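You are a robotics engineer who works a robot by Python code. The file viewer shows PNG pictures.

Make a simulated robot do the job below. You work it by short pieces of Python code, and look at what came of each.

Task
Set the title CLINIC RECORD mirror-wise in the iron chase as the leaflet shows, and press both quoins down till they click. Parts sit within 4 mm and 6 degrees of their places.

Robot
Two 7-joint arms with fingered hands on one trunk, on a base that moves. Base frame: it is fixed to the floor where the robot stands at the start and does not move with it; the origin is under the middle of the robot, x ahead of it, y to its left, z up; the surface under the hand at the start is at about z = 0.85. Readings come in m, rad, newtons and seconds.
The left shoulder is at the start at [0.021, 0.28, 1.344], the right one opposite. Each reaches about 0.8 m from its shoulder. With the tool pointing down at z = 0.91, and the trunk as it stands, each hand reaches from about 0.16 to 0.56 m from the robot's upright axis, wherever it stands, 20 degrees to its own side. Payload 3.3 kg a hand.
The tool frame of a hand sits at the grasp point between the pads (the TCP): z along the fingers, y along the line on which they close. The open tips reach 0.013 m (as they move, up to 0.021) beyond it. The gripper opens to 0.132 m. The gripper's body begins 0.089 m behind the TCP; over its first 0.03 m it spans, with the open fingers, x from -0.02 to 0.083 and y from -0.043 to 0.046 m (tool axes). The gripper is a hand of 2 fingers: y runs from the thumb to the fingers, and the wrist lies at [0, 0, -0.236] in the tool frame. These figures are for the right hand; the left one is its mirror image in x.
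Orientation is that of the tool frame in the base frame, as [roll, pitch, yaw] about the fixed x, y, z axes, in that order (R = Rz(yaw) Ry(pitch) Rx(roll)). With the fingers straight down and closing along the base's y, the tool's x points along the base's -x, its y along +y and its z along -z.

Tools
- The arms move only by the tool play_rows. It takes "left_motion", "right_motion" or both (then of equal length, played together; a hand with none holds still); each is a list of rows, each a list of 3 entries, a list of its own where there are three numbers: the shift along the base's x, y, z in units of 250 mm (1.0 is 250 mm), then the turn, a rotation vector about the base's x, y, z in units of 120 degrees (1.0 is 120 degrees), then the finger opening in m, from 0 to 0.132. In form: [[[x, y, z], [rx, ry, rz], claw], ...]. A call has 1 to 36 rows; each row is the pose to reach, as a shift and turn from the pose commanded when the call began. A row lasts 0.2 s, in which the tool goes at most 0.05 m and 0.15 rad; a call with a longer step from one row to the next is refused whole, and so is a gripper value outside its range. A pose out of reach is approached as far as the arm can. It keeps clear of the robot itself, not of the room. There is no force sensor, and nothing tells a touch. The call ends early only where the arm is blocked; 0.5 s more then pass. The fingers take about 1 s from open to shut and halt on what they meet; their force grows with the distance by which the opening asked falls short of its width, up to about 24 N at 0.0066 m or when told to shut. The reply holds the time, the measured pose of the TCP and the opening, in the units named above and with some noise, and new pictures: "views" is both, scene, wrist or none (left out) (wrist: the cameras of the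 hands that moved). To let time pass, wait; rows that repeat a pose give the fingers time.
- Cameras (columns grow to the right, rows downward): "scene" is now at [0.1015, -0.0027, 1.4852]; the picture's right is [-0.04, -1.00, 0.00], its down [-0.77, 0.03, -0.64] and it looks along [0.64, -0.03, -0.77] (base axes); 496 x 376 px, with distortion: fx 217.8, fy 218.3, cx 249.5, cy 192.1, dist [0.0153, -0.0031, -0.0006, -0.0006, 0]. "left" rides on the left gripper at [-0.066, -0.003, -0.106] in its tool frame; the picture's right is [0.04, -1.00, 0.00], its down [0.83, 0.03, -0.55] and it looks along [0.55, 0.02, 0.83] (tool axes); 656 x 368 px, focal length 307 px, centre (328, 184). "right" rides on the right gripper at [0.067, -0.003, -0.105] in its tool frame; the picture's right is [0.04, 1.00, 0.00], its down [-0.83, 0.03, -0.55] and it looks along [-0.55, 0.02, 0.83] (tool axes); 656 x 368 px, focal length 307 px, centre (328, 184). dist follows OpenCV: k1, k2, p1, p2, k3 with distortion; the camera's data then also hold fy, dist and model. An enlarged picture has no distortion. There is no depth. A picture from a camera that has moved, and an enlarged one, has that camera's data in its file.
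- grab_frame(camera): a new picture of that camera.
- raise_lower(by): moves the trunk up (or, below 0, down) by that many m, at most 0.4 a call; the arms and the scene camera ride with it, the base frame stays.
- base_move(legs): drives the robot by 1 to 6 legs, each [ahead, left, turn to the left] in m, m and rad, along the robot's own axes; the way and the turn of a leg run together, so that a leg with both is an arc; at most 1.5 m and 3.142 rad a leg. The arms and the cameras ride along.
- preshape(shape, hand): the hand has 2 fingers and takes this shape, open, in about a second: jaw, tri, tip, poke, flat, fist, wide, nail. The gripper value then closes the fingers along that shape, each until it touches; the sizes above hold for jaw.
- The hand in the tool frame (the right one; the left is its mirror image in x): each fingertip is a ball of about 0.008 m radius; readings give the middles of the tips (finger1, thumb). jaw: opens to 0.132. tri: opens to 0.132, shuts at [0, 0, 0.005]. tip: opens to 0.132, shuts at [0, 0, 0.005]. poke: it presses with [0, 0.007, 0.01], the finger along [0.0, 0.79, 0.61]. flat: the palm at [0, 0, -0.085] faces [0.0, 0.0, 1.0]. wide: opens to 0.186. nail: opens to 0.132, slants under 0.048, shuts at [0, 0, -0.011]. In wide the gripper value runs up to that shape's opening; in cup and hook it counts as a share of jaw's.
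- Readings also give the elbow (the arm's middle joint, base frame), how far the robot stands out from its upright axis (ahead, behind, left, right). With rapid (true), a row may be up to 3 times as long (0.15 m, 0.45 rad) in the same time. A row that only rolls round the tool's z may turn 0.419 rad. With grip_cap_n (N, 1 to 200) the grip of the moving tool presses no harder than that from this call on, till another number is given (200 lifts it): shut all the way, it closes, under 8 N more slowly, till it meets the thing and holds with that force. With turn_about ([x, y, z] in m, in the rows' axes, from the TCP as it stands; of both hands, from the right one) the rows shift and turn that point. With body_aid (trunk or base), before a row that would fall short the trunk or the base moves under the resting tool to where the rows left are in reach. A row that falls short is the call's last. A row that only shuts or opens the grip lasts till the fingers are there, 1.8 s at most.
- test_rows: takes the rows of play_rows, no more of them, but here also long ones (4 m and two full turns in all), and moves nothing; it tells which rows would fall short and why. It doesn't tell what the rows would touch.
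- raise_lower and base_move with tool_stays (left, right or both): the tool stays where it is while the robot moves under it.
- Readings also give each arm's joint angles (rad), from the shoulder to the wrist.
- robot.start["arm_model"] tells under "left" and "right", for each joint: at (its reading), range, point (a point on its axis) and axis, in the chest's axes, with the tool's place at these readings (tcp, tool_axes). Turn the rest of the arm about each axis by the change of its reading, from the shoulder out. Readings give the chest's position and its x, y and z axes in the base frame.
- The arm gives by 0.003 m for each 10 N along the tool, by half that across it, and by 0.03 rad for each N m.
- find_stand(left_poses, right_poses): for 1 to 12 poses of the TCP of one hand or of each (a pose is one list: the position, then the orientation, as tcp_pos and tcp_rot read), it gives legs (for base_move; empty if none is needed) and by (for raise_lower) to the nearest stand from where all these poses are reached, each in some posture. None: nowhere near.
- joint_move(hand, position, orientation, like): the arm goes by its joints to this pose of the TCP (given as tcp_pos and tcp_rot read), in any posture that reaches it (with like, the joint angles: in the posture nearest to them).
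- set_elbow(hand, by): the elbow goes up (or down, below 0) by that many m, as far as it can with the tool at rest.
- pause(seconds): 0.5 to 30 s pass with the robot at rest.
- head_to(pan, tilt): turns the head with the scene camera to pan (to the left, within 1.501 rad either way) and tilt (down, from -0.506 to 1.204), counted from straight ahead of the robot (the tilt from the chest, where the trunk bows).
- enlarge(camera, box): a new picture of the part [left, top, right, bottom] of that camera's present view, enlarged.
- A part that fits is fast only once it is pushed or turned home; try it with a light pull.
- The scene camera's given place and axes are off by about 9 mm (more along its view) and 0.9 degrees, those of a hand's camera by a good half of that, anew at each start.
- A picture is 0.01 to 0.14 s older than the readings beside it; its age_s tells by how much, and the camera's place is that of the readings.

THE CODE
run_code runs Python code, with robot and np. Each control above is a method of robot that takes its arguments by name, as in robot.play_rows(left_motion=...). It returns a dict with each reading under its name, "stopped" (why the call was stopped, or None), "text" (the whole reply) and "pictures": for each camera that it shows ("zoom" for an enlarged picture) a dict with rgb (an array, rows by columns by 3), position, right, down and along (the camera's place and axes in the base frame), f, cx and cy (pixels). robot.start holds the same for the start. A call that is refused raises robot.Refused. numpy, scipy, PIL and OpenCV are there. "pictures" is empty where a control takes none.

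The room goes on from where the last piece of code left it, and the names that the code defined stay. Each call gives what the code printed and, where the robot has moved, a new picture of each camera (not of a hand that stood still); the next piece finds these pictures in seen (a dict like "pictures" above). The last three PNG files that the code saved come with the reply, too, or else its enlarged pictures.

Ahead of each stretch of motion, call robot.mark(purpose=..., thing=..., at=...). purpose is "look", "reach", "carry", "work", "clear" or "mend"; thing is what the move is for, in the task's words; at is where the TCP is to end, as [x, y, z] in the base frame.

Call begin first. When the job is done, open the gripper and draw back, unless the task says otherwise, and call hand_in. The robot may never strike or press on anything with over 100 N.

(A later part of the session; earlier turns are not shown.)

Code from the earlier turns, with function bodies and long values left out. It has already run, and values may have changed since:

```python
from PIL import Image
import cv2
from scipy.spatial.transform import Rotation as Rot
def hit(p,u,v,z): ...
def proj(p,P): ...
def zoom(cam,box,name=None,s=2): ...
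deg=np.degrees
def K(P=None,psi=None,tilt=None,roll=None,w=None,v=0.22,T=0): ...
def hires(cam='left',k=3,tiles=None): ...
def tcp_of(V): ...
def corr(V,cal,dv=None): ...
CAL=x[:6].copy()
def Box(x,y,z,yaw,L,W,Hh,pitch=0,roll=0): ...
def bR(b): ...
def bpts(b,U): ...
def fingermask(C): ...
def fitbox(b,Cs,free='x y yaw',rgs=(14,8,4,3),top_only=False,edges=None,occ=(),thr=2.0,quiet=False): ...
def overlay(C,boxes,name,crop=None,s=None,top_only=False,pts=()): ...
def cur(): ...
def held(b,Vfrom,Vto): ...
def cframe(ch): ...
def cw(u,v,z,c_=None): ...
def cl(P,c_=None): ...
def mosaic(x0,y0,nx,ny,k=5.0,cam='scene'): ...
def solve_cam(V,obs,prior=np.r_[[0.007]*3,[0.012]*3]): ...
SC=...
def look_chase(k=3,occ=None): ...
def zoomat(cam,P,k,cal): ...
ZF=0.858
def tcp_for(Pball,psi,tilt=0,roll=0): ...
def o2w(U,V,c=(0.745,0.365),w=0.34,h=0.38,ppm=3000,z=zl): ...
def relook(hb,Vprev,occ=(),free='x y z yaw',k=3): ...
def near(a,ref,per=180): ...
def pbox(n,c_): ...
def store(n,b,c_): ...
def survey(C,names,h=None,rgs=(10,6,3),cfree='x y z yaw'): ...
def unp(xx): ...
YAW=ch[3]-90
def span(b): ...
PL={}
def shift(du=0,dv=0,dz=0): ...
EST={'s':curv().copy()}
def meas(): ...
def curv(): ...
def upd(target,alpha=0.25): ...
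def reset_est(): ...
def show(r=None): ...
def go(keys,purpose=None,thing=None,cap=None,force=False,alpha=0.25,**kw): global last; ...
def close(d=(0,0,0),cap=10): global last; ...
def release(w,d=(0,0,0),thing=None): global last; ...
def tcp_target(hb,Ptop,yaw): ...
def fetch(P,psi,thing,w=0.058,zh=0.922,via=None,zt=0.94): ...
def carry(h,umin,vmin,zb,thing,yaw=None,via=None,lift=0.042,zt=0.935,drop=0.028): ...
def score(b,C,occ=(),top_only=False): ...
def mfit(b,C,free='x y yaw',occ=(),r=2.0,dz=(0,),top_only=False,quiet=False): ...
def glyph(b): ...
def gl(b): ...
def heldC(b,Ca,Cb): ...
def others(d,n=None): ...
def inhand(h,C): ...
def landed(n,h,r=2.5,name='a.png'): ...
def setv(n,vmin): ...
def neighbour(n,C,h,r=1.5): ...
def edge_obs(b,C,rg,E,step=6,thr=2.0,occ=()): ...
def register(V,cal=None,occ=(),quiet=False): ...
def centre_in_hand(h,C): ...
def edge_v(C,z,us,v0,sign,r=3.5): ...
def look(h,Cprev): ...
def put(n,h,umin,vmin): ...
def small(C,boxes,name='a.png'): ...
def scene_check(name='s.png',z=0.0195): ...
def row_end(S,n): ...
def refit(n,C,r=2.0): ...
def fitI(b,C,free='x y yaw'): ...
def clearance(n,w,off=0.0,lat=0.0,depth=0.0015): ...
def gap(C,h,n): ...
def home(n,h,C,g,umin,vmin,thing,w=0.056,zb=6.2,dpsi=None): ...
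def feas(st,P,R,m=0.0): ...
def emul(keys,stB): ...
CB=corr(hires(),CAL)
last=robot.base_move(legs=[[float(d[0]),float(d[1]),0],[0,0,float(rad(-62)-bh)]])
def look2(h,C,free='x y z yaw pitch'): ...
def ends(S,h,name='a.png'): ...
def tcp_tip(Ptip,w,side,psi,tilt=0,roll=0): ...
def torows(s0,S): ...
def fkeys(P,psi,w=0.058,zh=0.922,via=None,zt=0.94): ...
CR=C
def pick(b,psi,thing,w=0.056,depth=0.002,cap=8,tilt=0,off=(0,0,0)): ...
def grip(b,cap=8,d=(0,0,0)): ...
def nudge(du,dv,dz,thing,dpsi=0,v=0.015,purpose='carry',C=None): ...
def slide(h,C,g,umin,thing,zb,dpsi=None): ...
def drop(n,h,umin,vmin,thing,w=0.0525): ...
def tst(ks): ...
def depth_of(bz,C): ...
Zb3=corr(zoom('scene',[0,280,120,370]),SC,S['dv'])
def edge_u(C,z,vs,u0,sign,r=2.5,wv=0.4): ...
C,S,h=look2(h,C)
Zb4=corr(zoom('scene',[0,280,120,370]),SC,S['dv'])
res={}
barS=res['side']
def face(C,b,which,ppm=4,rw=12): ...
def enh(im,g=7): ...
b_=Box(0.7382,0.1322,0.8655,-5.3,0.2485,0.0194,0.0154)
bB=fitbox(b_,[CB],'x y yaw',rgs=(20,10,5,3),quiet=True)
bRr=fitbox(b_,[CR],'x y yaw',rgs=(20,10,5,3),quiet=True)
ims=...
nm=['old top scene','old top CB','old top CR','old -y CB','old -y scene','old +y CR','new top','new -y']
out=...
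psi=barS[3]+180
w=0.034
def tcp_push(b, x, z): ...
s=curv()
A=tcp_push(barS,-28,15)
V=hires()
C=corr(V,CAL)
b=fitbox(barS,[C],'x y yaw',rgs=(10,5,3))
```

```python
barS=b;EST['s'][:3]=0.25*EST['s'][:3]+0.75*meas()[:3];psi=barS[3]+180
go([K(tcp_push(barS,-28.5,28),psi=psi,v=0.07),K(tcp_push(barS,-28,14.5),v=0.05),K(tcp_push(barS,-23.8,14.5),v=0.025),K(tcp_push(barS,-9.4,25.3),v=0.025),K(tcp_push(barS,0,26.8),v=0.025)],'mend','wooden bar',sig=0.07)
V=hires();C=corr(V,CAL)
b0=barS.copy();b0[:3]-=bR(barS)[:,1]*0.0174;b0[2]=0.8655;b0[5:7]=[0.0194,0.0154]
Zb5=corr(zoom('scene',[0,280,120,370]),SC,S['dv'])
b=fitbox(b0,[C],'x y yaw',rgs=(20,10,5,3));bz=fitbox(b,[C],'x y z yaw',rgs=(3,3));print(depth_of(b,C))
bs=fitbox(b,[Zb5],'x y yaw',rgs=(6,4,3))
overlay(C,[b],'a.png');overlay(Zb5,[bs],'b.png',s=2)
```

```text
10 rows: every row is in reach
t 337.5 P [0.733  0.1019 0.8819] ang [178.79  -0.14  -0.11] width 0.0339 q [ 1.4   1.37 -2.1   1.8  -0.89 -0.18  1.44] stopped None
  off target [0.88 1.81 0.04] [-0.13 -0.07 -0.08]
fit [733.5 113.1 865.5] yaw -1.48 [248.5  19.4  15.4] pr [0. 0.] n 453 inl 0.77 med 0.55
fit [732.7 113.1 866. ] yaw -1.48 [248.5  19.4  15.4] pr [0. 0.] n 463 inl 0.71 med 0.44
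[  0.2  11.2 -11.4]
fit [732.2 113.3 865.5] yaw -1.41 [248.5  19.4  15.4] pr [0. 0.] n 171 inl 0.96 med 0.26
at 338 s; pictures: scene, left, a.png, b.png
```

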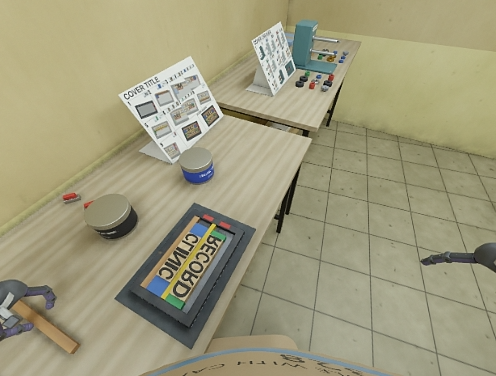

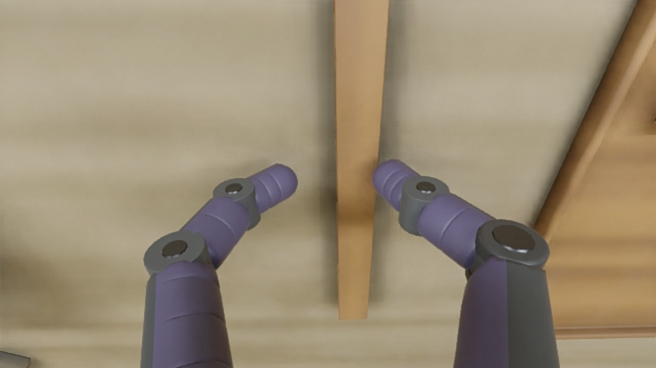

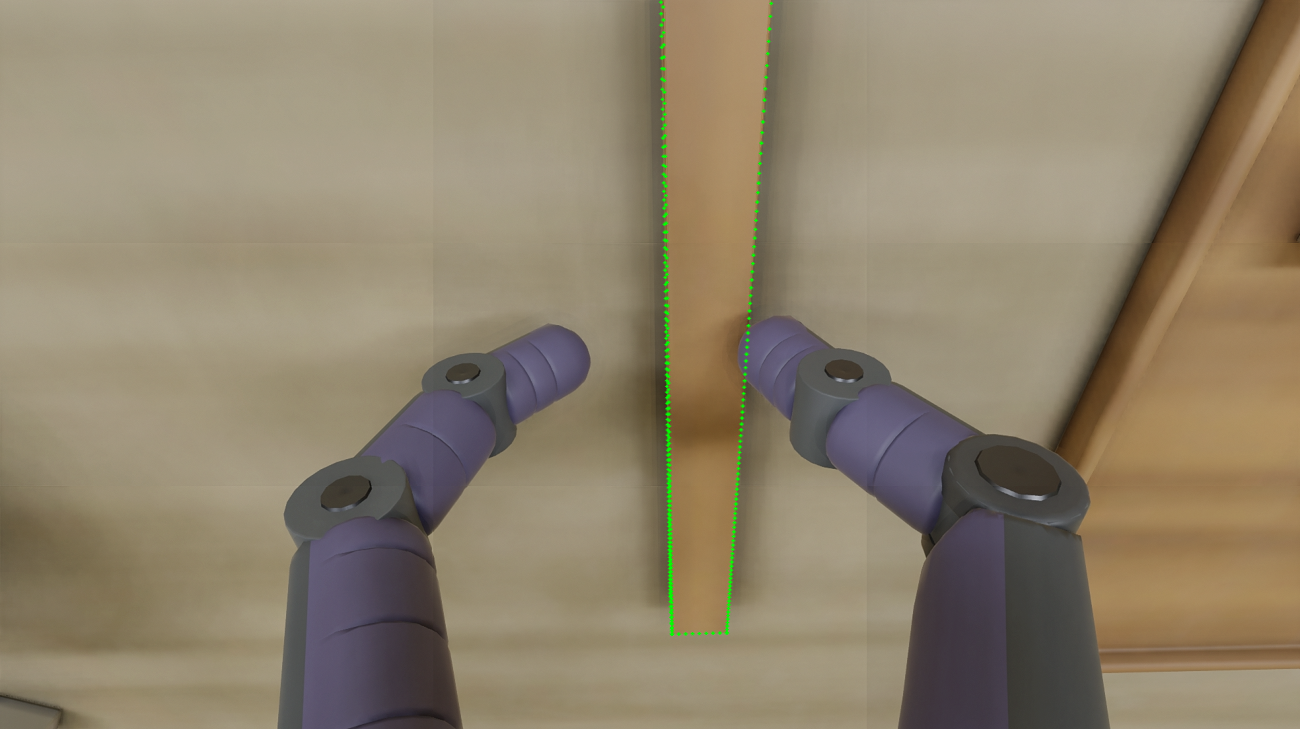

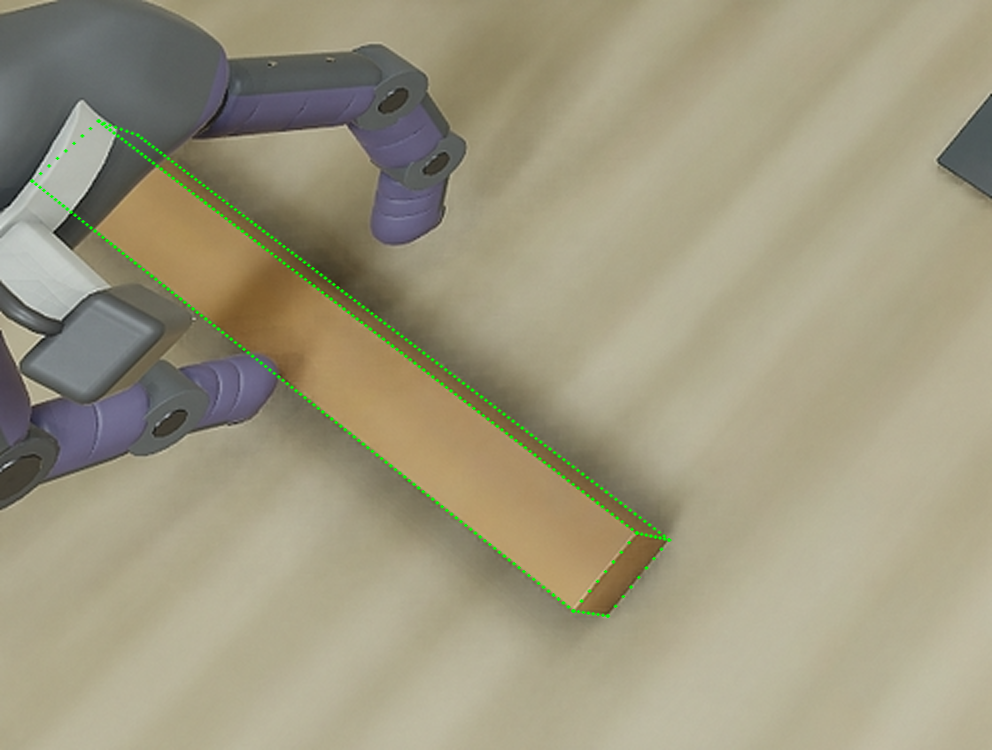

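```python
bar=b.copy();bar[0]=0.7328;axb=bR(bar)[:,0];ayb=bR(bar)[:,1];psi=bar[3]+180
EST['s'][:3]=0.4*EST['s'][:3]+0.6*meas()[:3]
G=tcp_for(bar[:3]-axb*0.0012-[0,0,0.0047],psi)
go([K(G+[0,0,0.014],psi=psi,v=0.05),K(G,v=0.04)],'mend','wooden bar',sig=0.1)
V=hires();C=corr(V,CAL);bz=fitbox(bar,[C],'x y z yaw',rgs=(10,5,3,3));print(depth_of(bz,C))
b1=fitbox(bar,[C],'x y yaw',rgs=(10,5,3));print(depth_of(b1,C),last['left_fingertips'])
small(C,[bz],'a.png')
```

```text
4 rows: every row is in reach
t 338.6 P [0.7308 0.1141 0.8654] ang [178.8   -0.31  -0.19] width 0.0339 q [ 1.35  1.37 -2.12  1.78 -0.82 -0.18  1.42] stopped None
  off target [-0.83  0.96 -0.36] [ 0.29 -0.22 -0.13]
fit [731.9 113.9 865.4] yaw -1.44 [248.5  19.4  15.4] pr [0. 0.] n 359 inl 0.95 med 0.26
[ 1.2 -0.2  4.9]
fit [731.7 113.9 865.5] yaw -1.44 [248.5  19.4  15.4] pr [0. 0.] n 358 inl 0.94 med 0.26
[ 0.9 -0.2  5.1] [[-0.0003, 0.0246, 0.0049], [-0.0007, -0.0256, 0.0046]]
at 339 s; pictures: scene, left, a.png
```

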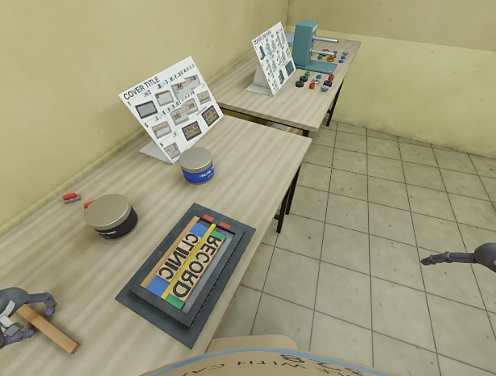

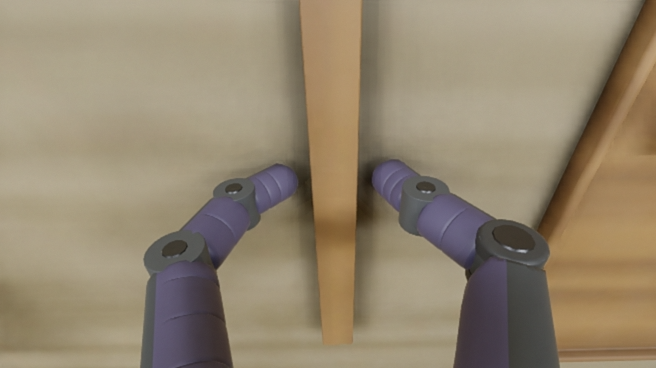

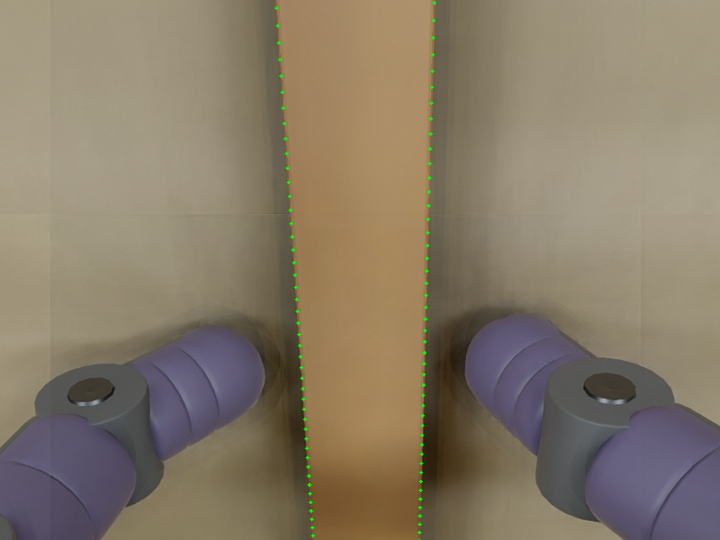

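```python
close(cap=9);V=hires();C=corr(V,CAL);h=centre_in_hand(bz,C);h=fitbox(h,[C],'x y z yaw',rgs=(6,4,3));print(depth_of(h,C),last['left_fingertips'])
assert 0.0125<last['left_width']<0.0195
s=curv();Vg=V
go([K(s[:3]+[0,0,0.012],v=0.04)],'carry','wooden bar',sig=0.1)
V=hires();C2_=corr(V,CAL);h2=heldC(h,C,C2_);h2=fitbox(h2,[C2_],'x y z yaw pitch',rgs=(6,4,3));print(depth_of(h2,C2_),last['left_fingertips'])
Image.fromarray(np.hstack([Vg['rgb'][250:1104,750:1270],V['rgb'][250:1104,750:1270]]).astype(np.uint8)).save('a.png')
```

```text
t 340.1 P [0.7308 0.1143 0.8653] ang [178.82  -0.26  -0.1 ] width 0.0174 q [ 1.35  1.37 -2.12  1.78 -0.82 -0.18  1.41] stopped None
  off [-0.64  0.98 -0.41]
fit [731.6 113.9 865.9] yaw -1.37 [248.5  19.4  15.4] pr [0. 0.] n 324 inl 0.93 med 0.28
[ 0.9 -0.5  5.6] [[0.0002, 0.0159, 0.0049], [-0.0002, -0.0144, 0.0042]]
3 rows: every row is in reach
t 341.1 P [0.7319 0.1154 0.8769] ang [178.71  -0.11  -0.06] width 0.0165 q [ 1.38  1.4  -2.1   1.81 -0.87 -0.19  1.42] stopped None
  off target [ 0.68  1.82 -0.74] [0.06 0.06 0.03]
fit [731.  115.1 877. ] yaw -1.48 [248.5  19.4  15.4] pr [-0.69 -0.04] n 327 inl 0.92 med 0.25
[-0.8 -0.4  5.1] [[0.0002, 0.0159, 0.0049], [-0.0001, -0.0162, 0.0042]]
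at 341 s; pictures: scene, left, a.png
```

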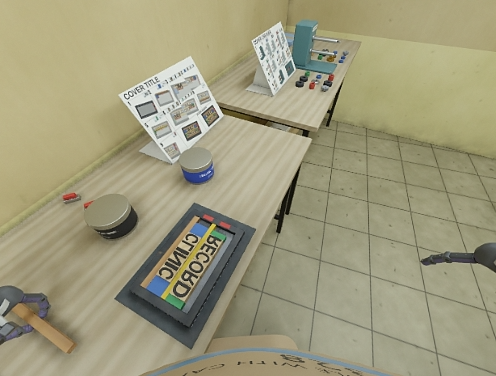

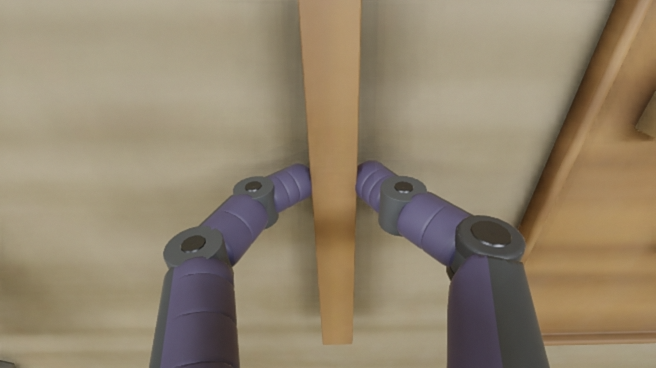

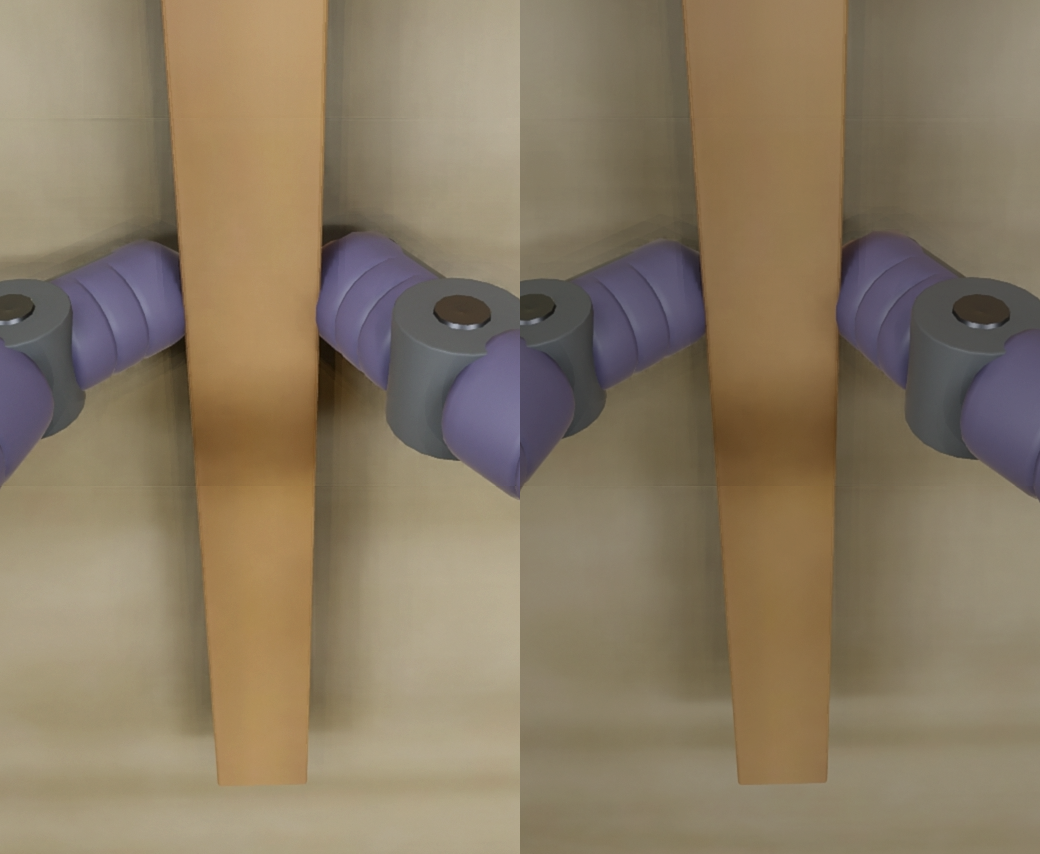

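```python
h=heldC(h,C,C2_);C=C2_
yaw=near(YAW+90,h[3]-90,180)
T,psi=tcp_target(h,cw(145.3,125.2,ZF+0.026+h[6]),yaw);s=curv();print(psi,T)
ks=[K(s[:3]+[-0.005,-0.005,0.04],v=0.09),K([0.58,-0.03,0.93],psi=(s[3]+psi)/2,v=0.16),K(T+[0.004,0.004,0.028],psi=psi,v=0.15),K(T+[0,0,0.014],v=0.07),K(T,v=0.04)]
go(ks,'carry','wooden bar',sig=0.16,wmax=33)
assert last['left_width']>0.012
C,S,h=look2(h,C);overlay(C,[h],'a.png');overlay(S,[h],'s.png',s=1.2);print(depth_of(h,C))
```

```text
88.26586036151787 [ 0.4166 -0.171   0.8988]
21 rows: every row is in reach
t 346.2 P [ 0.4168 -0.1702  0.8999] ang [88.06  0.06 -0.  ] width 0.0166 q [ 1.43  0.06 -1.98  1.54 -1.14 -0.13  0.96] stopped None
  off target [0.2  0.83 1.05] [-0.2   0.21  0.08]
reg [ 0.7  0.1  0.2 -0.1 -0.2  0.7] [(103, 0.2), (87, 0.08), (5, 0.08), (53, 0.72)]
held u 134.3..154.5 v 0.0..248.6 bottom 26.6..28.0 dyaw -0.16
fit [ 417.2 -170.4  901. ] yaw -92.07 [248.5  19.4  15.4] pr [-0.12 -0.08] n 560 inl 0.95 med 0.26
u 134.3..154.3 v -0.5..248.0 bottom 27.3..27.9 dyaw -0.14 [ 0.3  0.3 -5.9]
[ 0.3 -0.3  5.9]
at 346 s; pictures: scene, left, a.png, s.png
```

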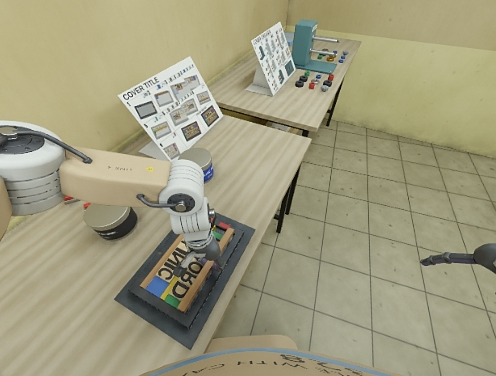

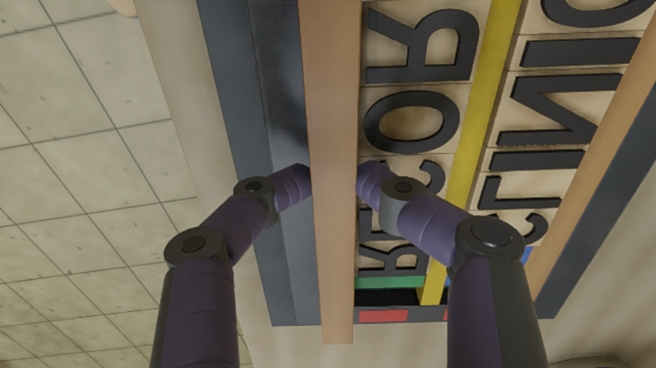

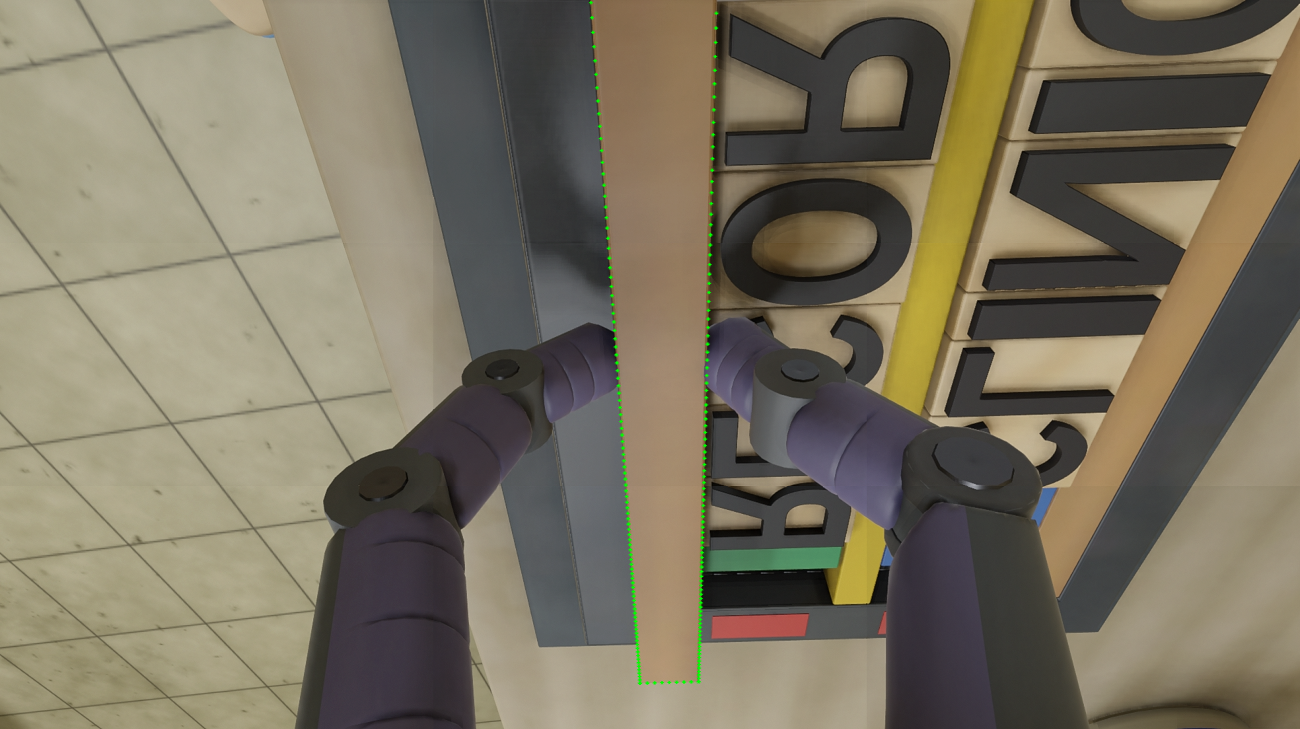

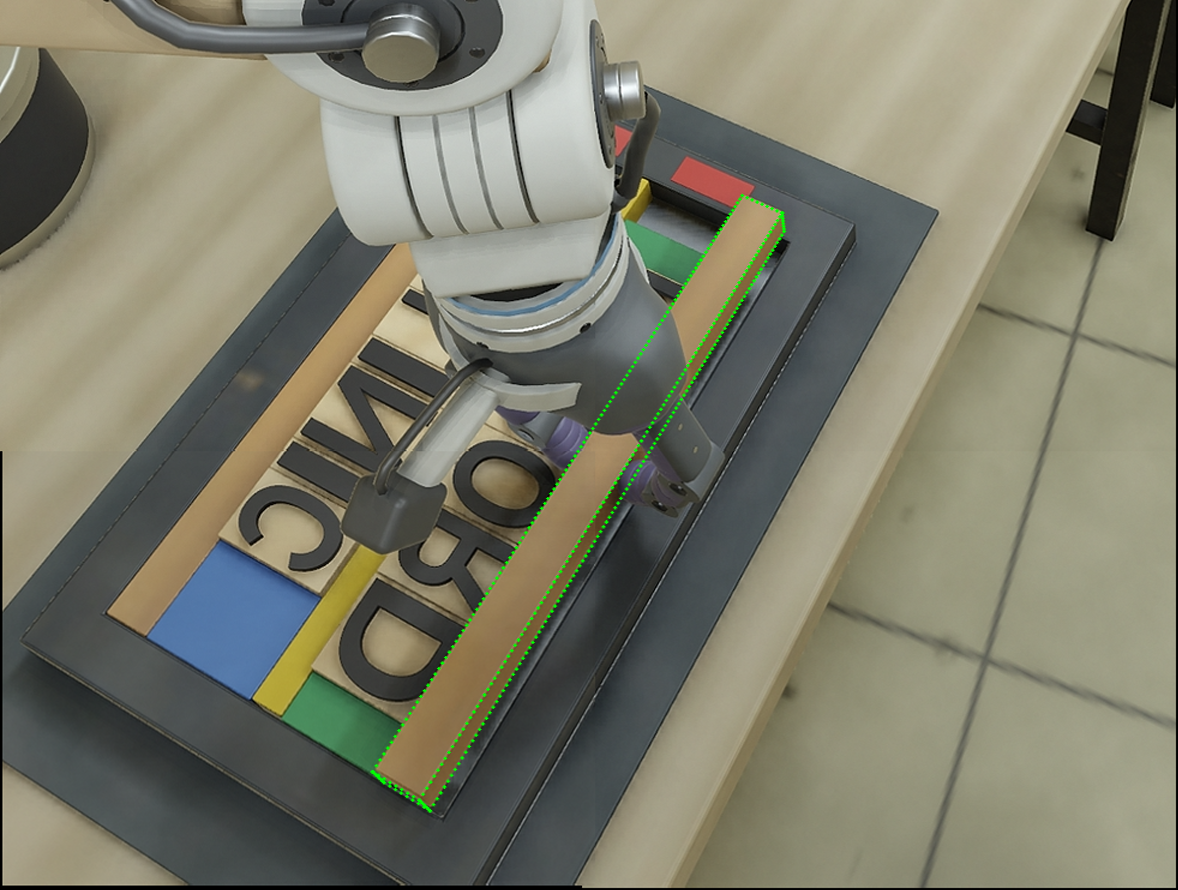

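```python
_=fitbox(h,[C,S],'x y z yaw pitch L W',rgs=(3,3),occ=others(PL))
def truepose(C):
    P,R=tcp_of(C['raw']);dv=C['dv'];return P+dv[:3],Rot.from_rotvec(dv[3:6]).as_matrix()@R
def barinfo(h):
    q=cl(bpts(h,[[0.5,0.5,0],[0.5,-0.5,0],[-0.5,0.5,0],[-0.5,-0.5,0],[0.5,0,1],[-0.5,0,1]]))
    print('right end bottom',q[0].round(1),q[1].round(1),'top',q[4].round(1));print('left end bottom',q[2].round(1),q[3].round(1),'top',q[5].round(1),'pitch %.2f'%h[7]);return q
barinfo(h)
Pt,Rt_=truepose(C);ball=Pt+0.005*Rt_[:,2];print('ball',cl(ball))
ht=h.copy();ht[3]=near(YAW+90,h[3],180);ht[7]=4.0;ht[8]=0
Rd=bR(ht)@bR(h).T;ht[:3]=ball+Rd@(h[:3]-ball)
q=cl(bpts(ht,[[0.5,0,0.16],[0,0,0]]))
d=shift(144.6-q[1,0],249.7-q[0,1],31.3-cl(ball)[2]);ht[:3]+=d;barinfo(ht)
ballT=ball+d;s=curv();m=meas()
dang=np.array([ht[3]-h[3],-(ht[7]-h[7]),0]);ang=(s[3:6]+m[3:6])/2+dang;ang[2]=0
T=tcp_for(ballT,*ang[:2])+0.5*(s[:3]-Pt)*0;print(cl(T)-cl(s[:3]),ang)
print(tst([K(T,*ang,v=0.015)]))
```

```text
fit [ 417.2 -170.9  900.8] yaw -92.06 [249.7  19.4  15.4] pr [ 0.03 -0.08] n 564 inl 0.98 med 0.25
right end bottom [134.9 248.   27.8] [154.3 248.   27.9] top [144.6 248.   43.3]
left end bottom [134.3  -0.5  27.3] [153.7  -0.5  27.4] top [144.   -0.5  42.8] pitch -0.12
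ball [143.9881 123.4195  37.0901]
right end bottom [134.9 249.5  13.2] [154.3 249.5  13.2] top [144.6 250.6  28.5]
left end bottom [134.9   1.6  30.5] [154.3   1.6  30.5] top [144.6   2.7  45.8] pitch 4.00
[-0.481   2.1457 -4.7874] [88.2818 -4.1387  0.    ]
(3, 'every row is in reach | left fingertips at the last pose, as now bent (base frame): [[0.403, -0.173, 0.889], [0.434, -0.174, 0.89]]')
at 346 s; pictures: scene
```

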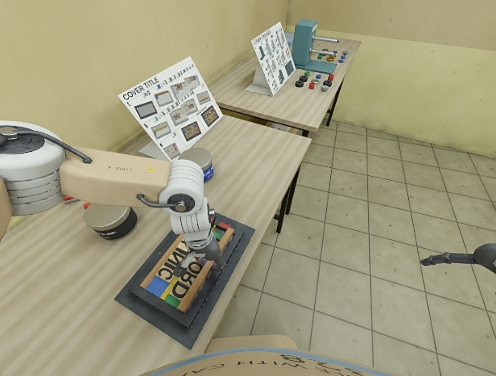

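```python
T2=T+0.5*(s[:3]-Pt)+shift(0,-1.0,0.2);print(cl(T2)-cl(s[:3]))
go([K(T2,*ang,v=0.012)],'carry','wooden bar',sig=0.1)
C,S,h=look2(h,C);barinfo(h);print(depth_of(h,C));Pt,Rt_=truepose(C);print('ball',cl(Pt+0.005*Rt_[:,2]),'est',cl(curv()[:3]+0.005*Rt_[:,2]))
_=fitbox(h,[C,S],'x y z yaw pitch L W',rgs=(3,3),occ=others(PL));barinfo(_)
ends(S,h,'s.png');overlay(C,[h],'a.png',crop=(800,600,1300,1104),s=1.7)
```

```text
[-0.075   1.5023 -5.0953]
4 rows: every row is in reach
t 347.3 P [ 0.4177 -0.1723  0.8946] ang [88.08 -3.77 -0.01] width 0.0166 q [ 1.42  0.01 -2.    1.41 -1.17 -0.03  0.9 ] stopped None
  off target [0.99 0.02 0.63] [-0.2   0.36 -0.01]
reg [ 0.2  0.3  0.2 -0.1  0.2  0.4] [(103, 0.11), (92, 0.01), (57, 1.12)]
held u 133.9..153.9 v 0.6..249.6 bottom 14.3..30.4 dyaw -0.14
fit [ 417.4 -173.1  895.6] yaw -92.08 [248.5  19.4  15.4] pr [ 3.7  -0.11] n 551 inl 0.89 med 0.28
u 134.0..154.1 v 1.4..250.4 bottom 14.2..30.3 dyaw -0.15 [ 1.1  0.4 -5.9]
right end bottom [134.7 249.4  14.2] [154.1 249.4  14.3] top [144.3 250.4  29.6]
left end bottom [134.    1.4  30.3] [153.4   1.4  30.3] top [143.7   2.4  45.7] pitch 3.70
[ 1.1 -0.4  5.9]
ball [143.5667 124.9041  31.8523] est [144.4797 125.2887  31.1476]
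fit [ 417.4 -173.1  895.3] yaw -92.10 [248.3  19.6  15.4] pr [ 3.57 -0.11] n 550 inl 0.96 med 0.26
right end bottom [134.6 249.4  14.2] [154.2 249.3  14.2] top [144.4 250.3  29.6]
left end bottom [133.8   1.6  29.7] [153.4   1.6  29.7] top [143.6   2.5  45.1] pitch 3.57
at 347 s; pictures: scene, left, s.png, a.png
```

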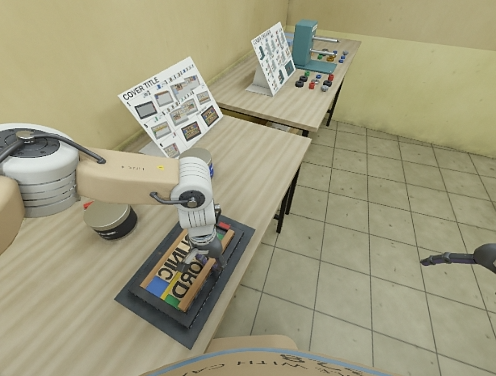

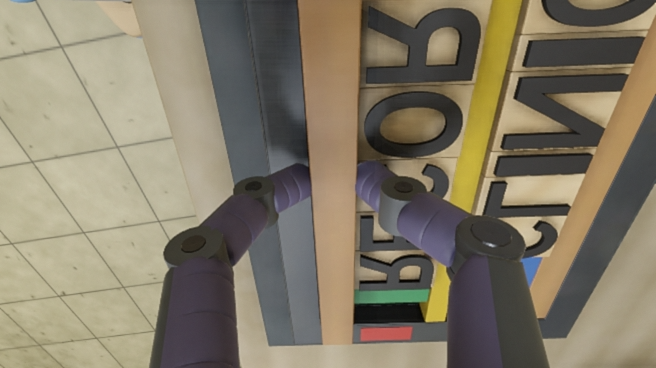

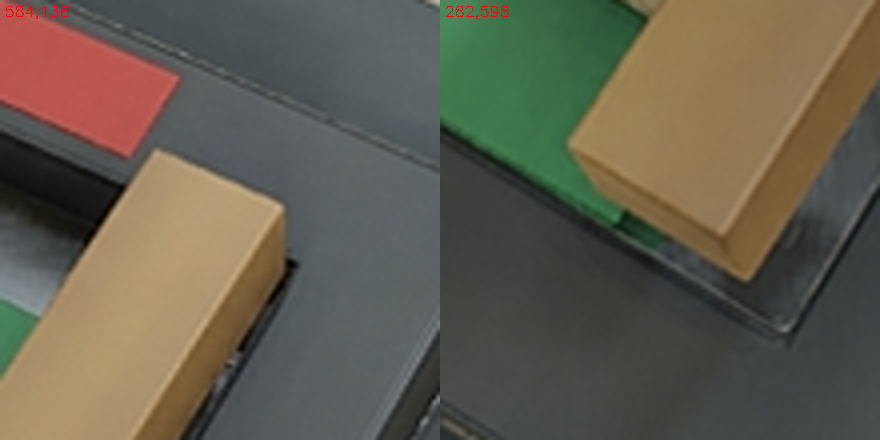

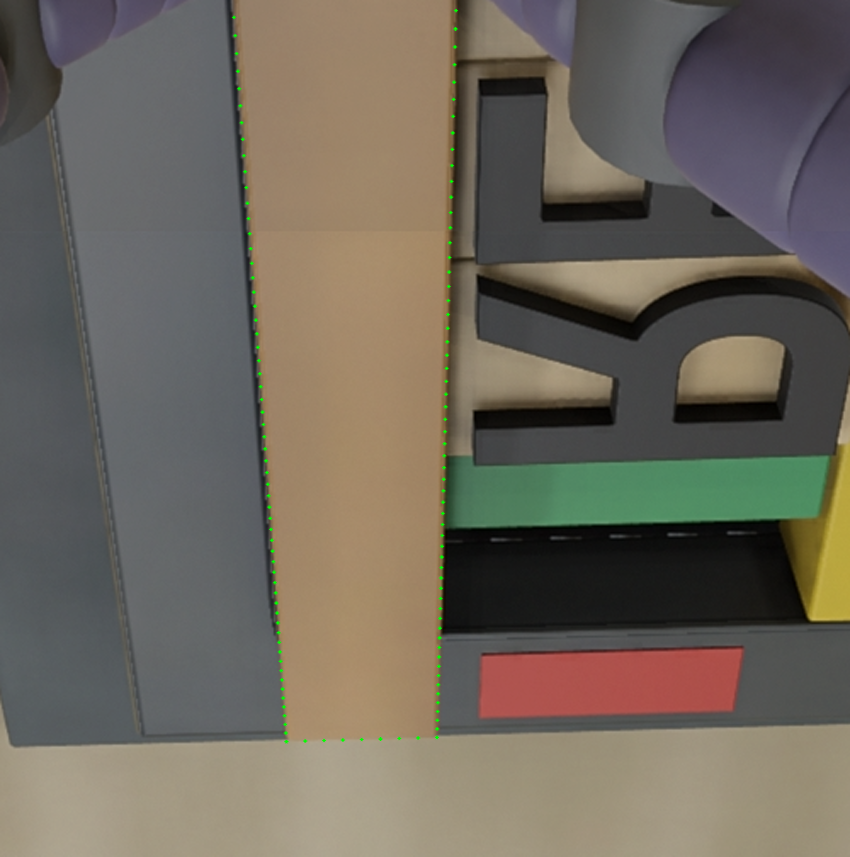

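```python
release(0.021,thing='wooden bar')
C=register(hires(),quiet=True);S=scene_check(z=0.0154)
b0=h.copy();b0[7:]=0;b0[3]=near(YAW+90,h[3],180);b0[:3]=cw(144.3,125.5,ZF+0.0154)
b=fitbox(b0,[C,S],'x y z yaw pitch',rgs=(8,5,3),occ=others(PL));barinfo(b)
overlay(C,[b],'a.png');ends(S,b,'b.png')
```

```text
t 348.0 P [ 0.4172 -0.1722  0.8942] ang [88.08 -3.75 -0.01] width 0.0204 q [ 1.42  0.01 -2.    1.4  -1.17 -0.03  0.9 ] stopped None
fit [ 417.5 -172.2  873.1] yaw -91.96 [248.5  19.4  15.4] pr [0.18 0.  ] n 478 inl 0.76 med 0.36
right end bottom [134.3 249.7  -0.7] [153.7 249.7  -0.7] top [144.  249.7  14.7]
left end bottom [134.1   1.2   0.1] [153.5   1.2   0.1] top [143.8   1.2  15.5] pitch 0.18
at 348 s; pictures: scene, left, s.png, a.png, b.png
```

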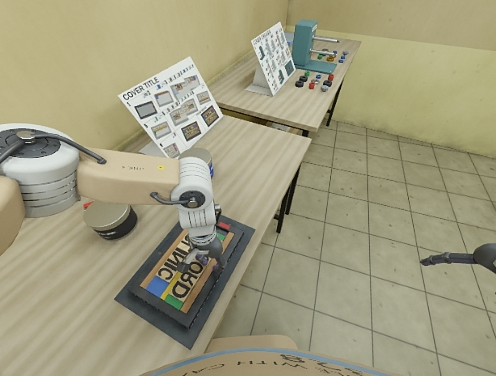

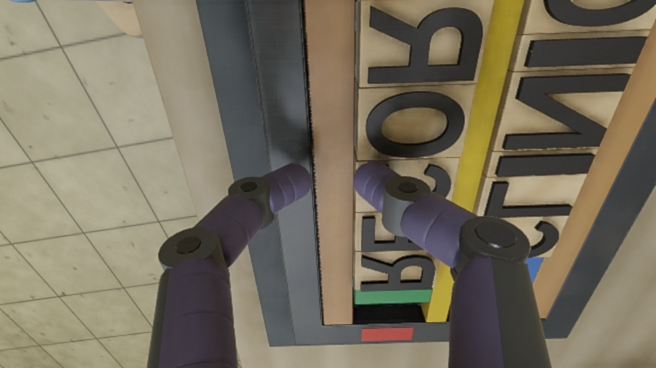

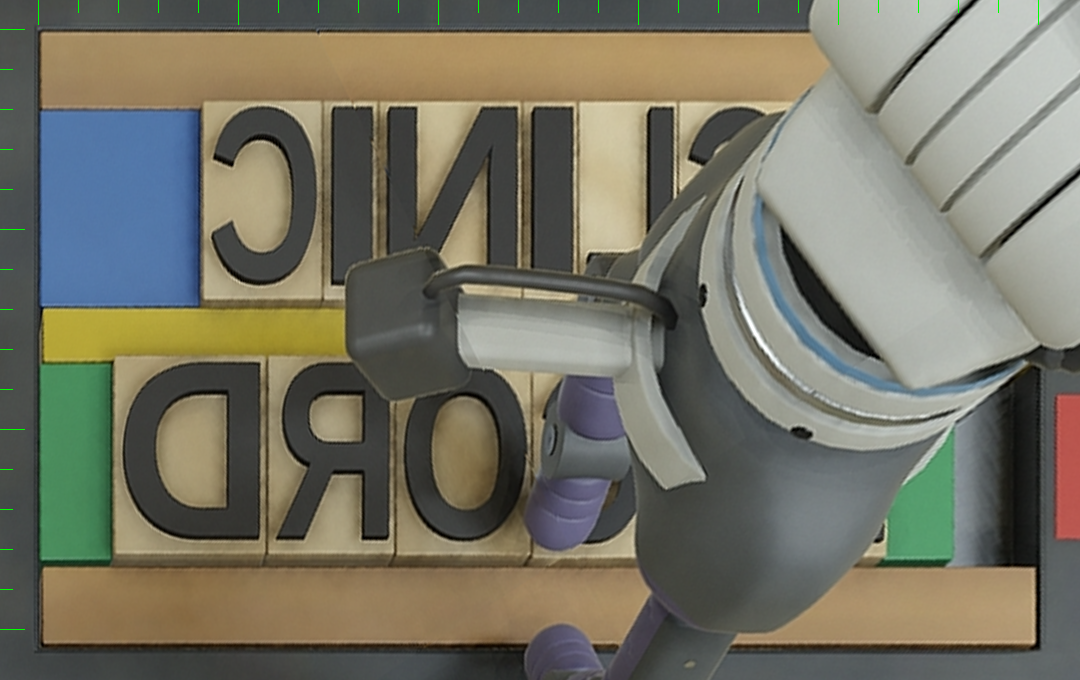

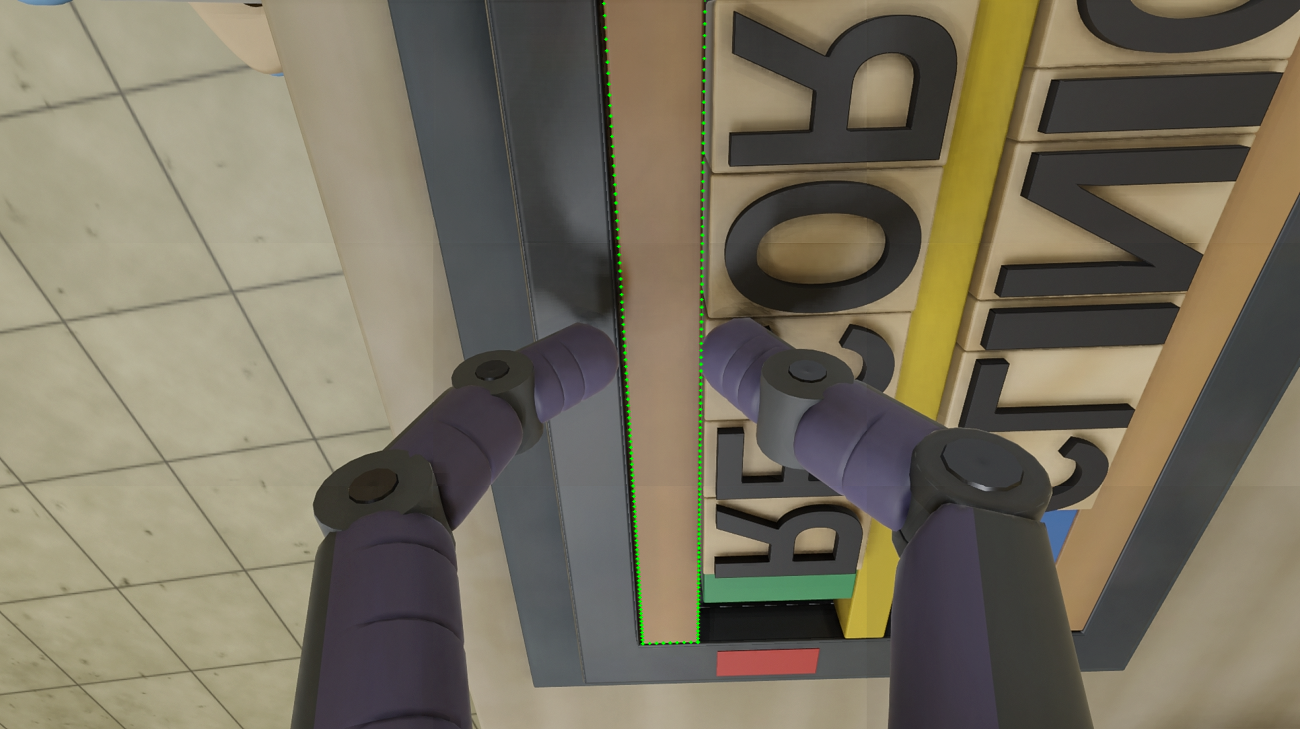

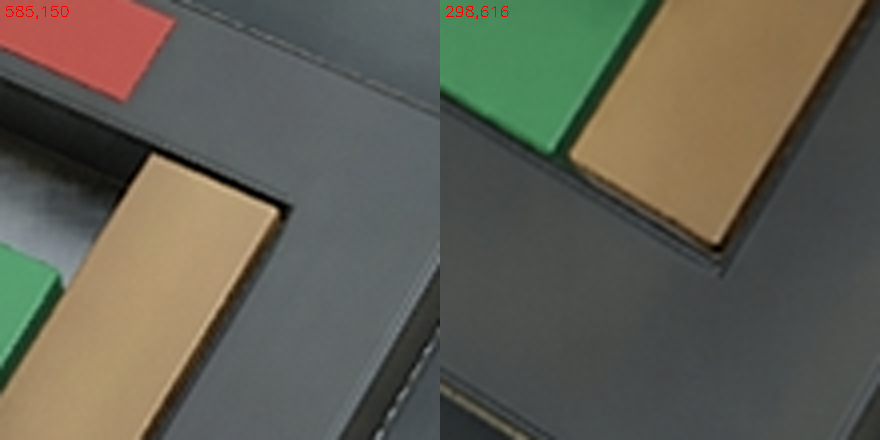

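```python
b[2]=ZF+0.0154;b[7]=0;PL['bar2']=b.copy()
Zq2=corr(zoom('scene',[55,182,115,227]),SC,S['dv'])
Image.fromarray(Zq2['rgb'].astype(np.uint8)).resize((992,750)).save('z.png')
tiles=[]
for nm in ('Zqc','Zq10','C10','CQ'):
    X=globals()[nm];print(nm,X['position'].round(3),X['rgb'].shape,X['f'])
    a=proj(X,np.array([[1.0,-0.185,0.87],[0.91,-0.19,0.87]]));print(a.round(0))
    c=a.mean(0);r=max(60,np.linalg.norm(a[0]-a[1])*0.95)
    Mx=np.array([[300/r,0,300-c[0]*300/r],[0,300/r,225-c[1]*300/r]]);tiles.append(cv2.warpAffine(X['rgb'].astype(np.uint8),Mx,(600,450),flags=cv2.INTER_CUBIC))
Image.fromarray(np.vstack([np.hstack(tiles[:2]),np.hstack(tiles[2:])])).save('a.png')
Zl3=zoom('scene',[150,105,230,165]);Image.fromarray(Zl3['rgb'].astype(np.uint8)).resize((1240,937),Image.BICUBIC).save('l.png')
```

```text
Zqc [ 0.094 -0.007  1.483] (375, 496, 3) 1544.2
[[146. 104.]
 [172. 184.]]
Zq10 [0.217 0.    1.482] (375, 496, 3) 1371.4
[[114. 254.]
 [233. 301.]]
C10 [1.029 0.143 1.133] (1104, 1968, 3) 921.4
[[1951.  994.]
 [1816. 1251.]]
CQ [ 1.008 -0.367  1.04 ] (1104, 1968, 3) 921.4
[[ 527. 1138.]
 [ 898. 1325.]]
at 348 s; pictures: z.png, a.png, l.png
```

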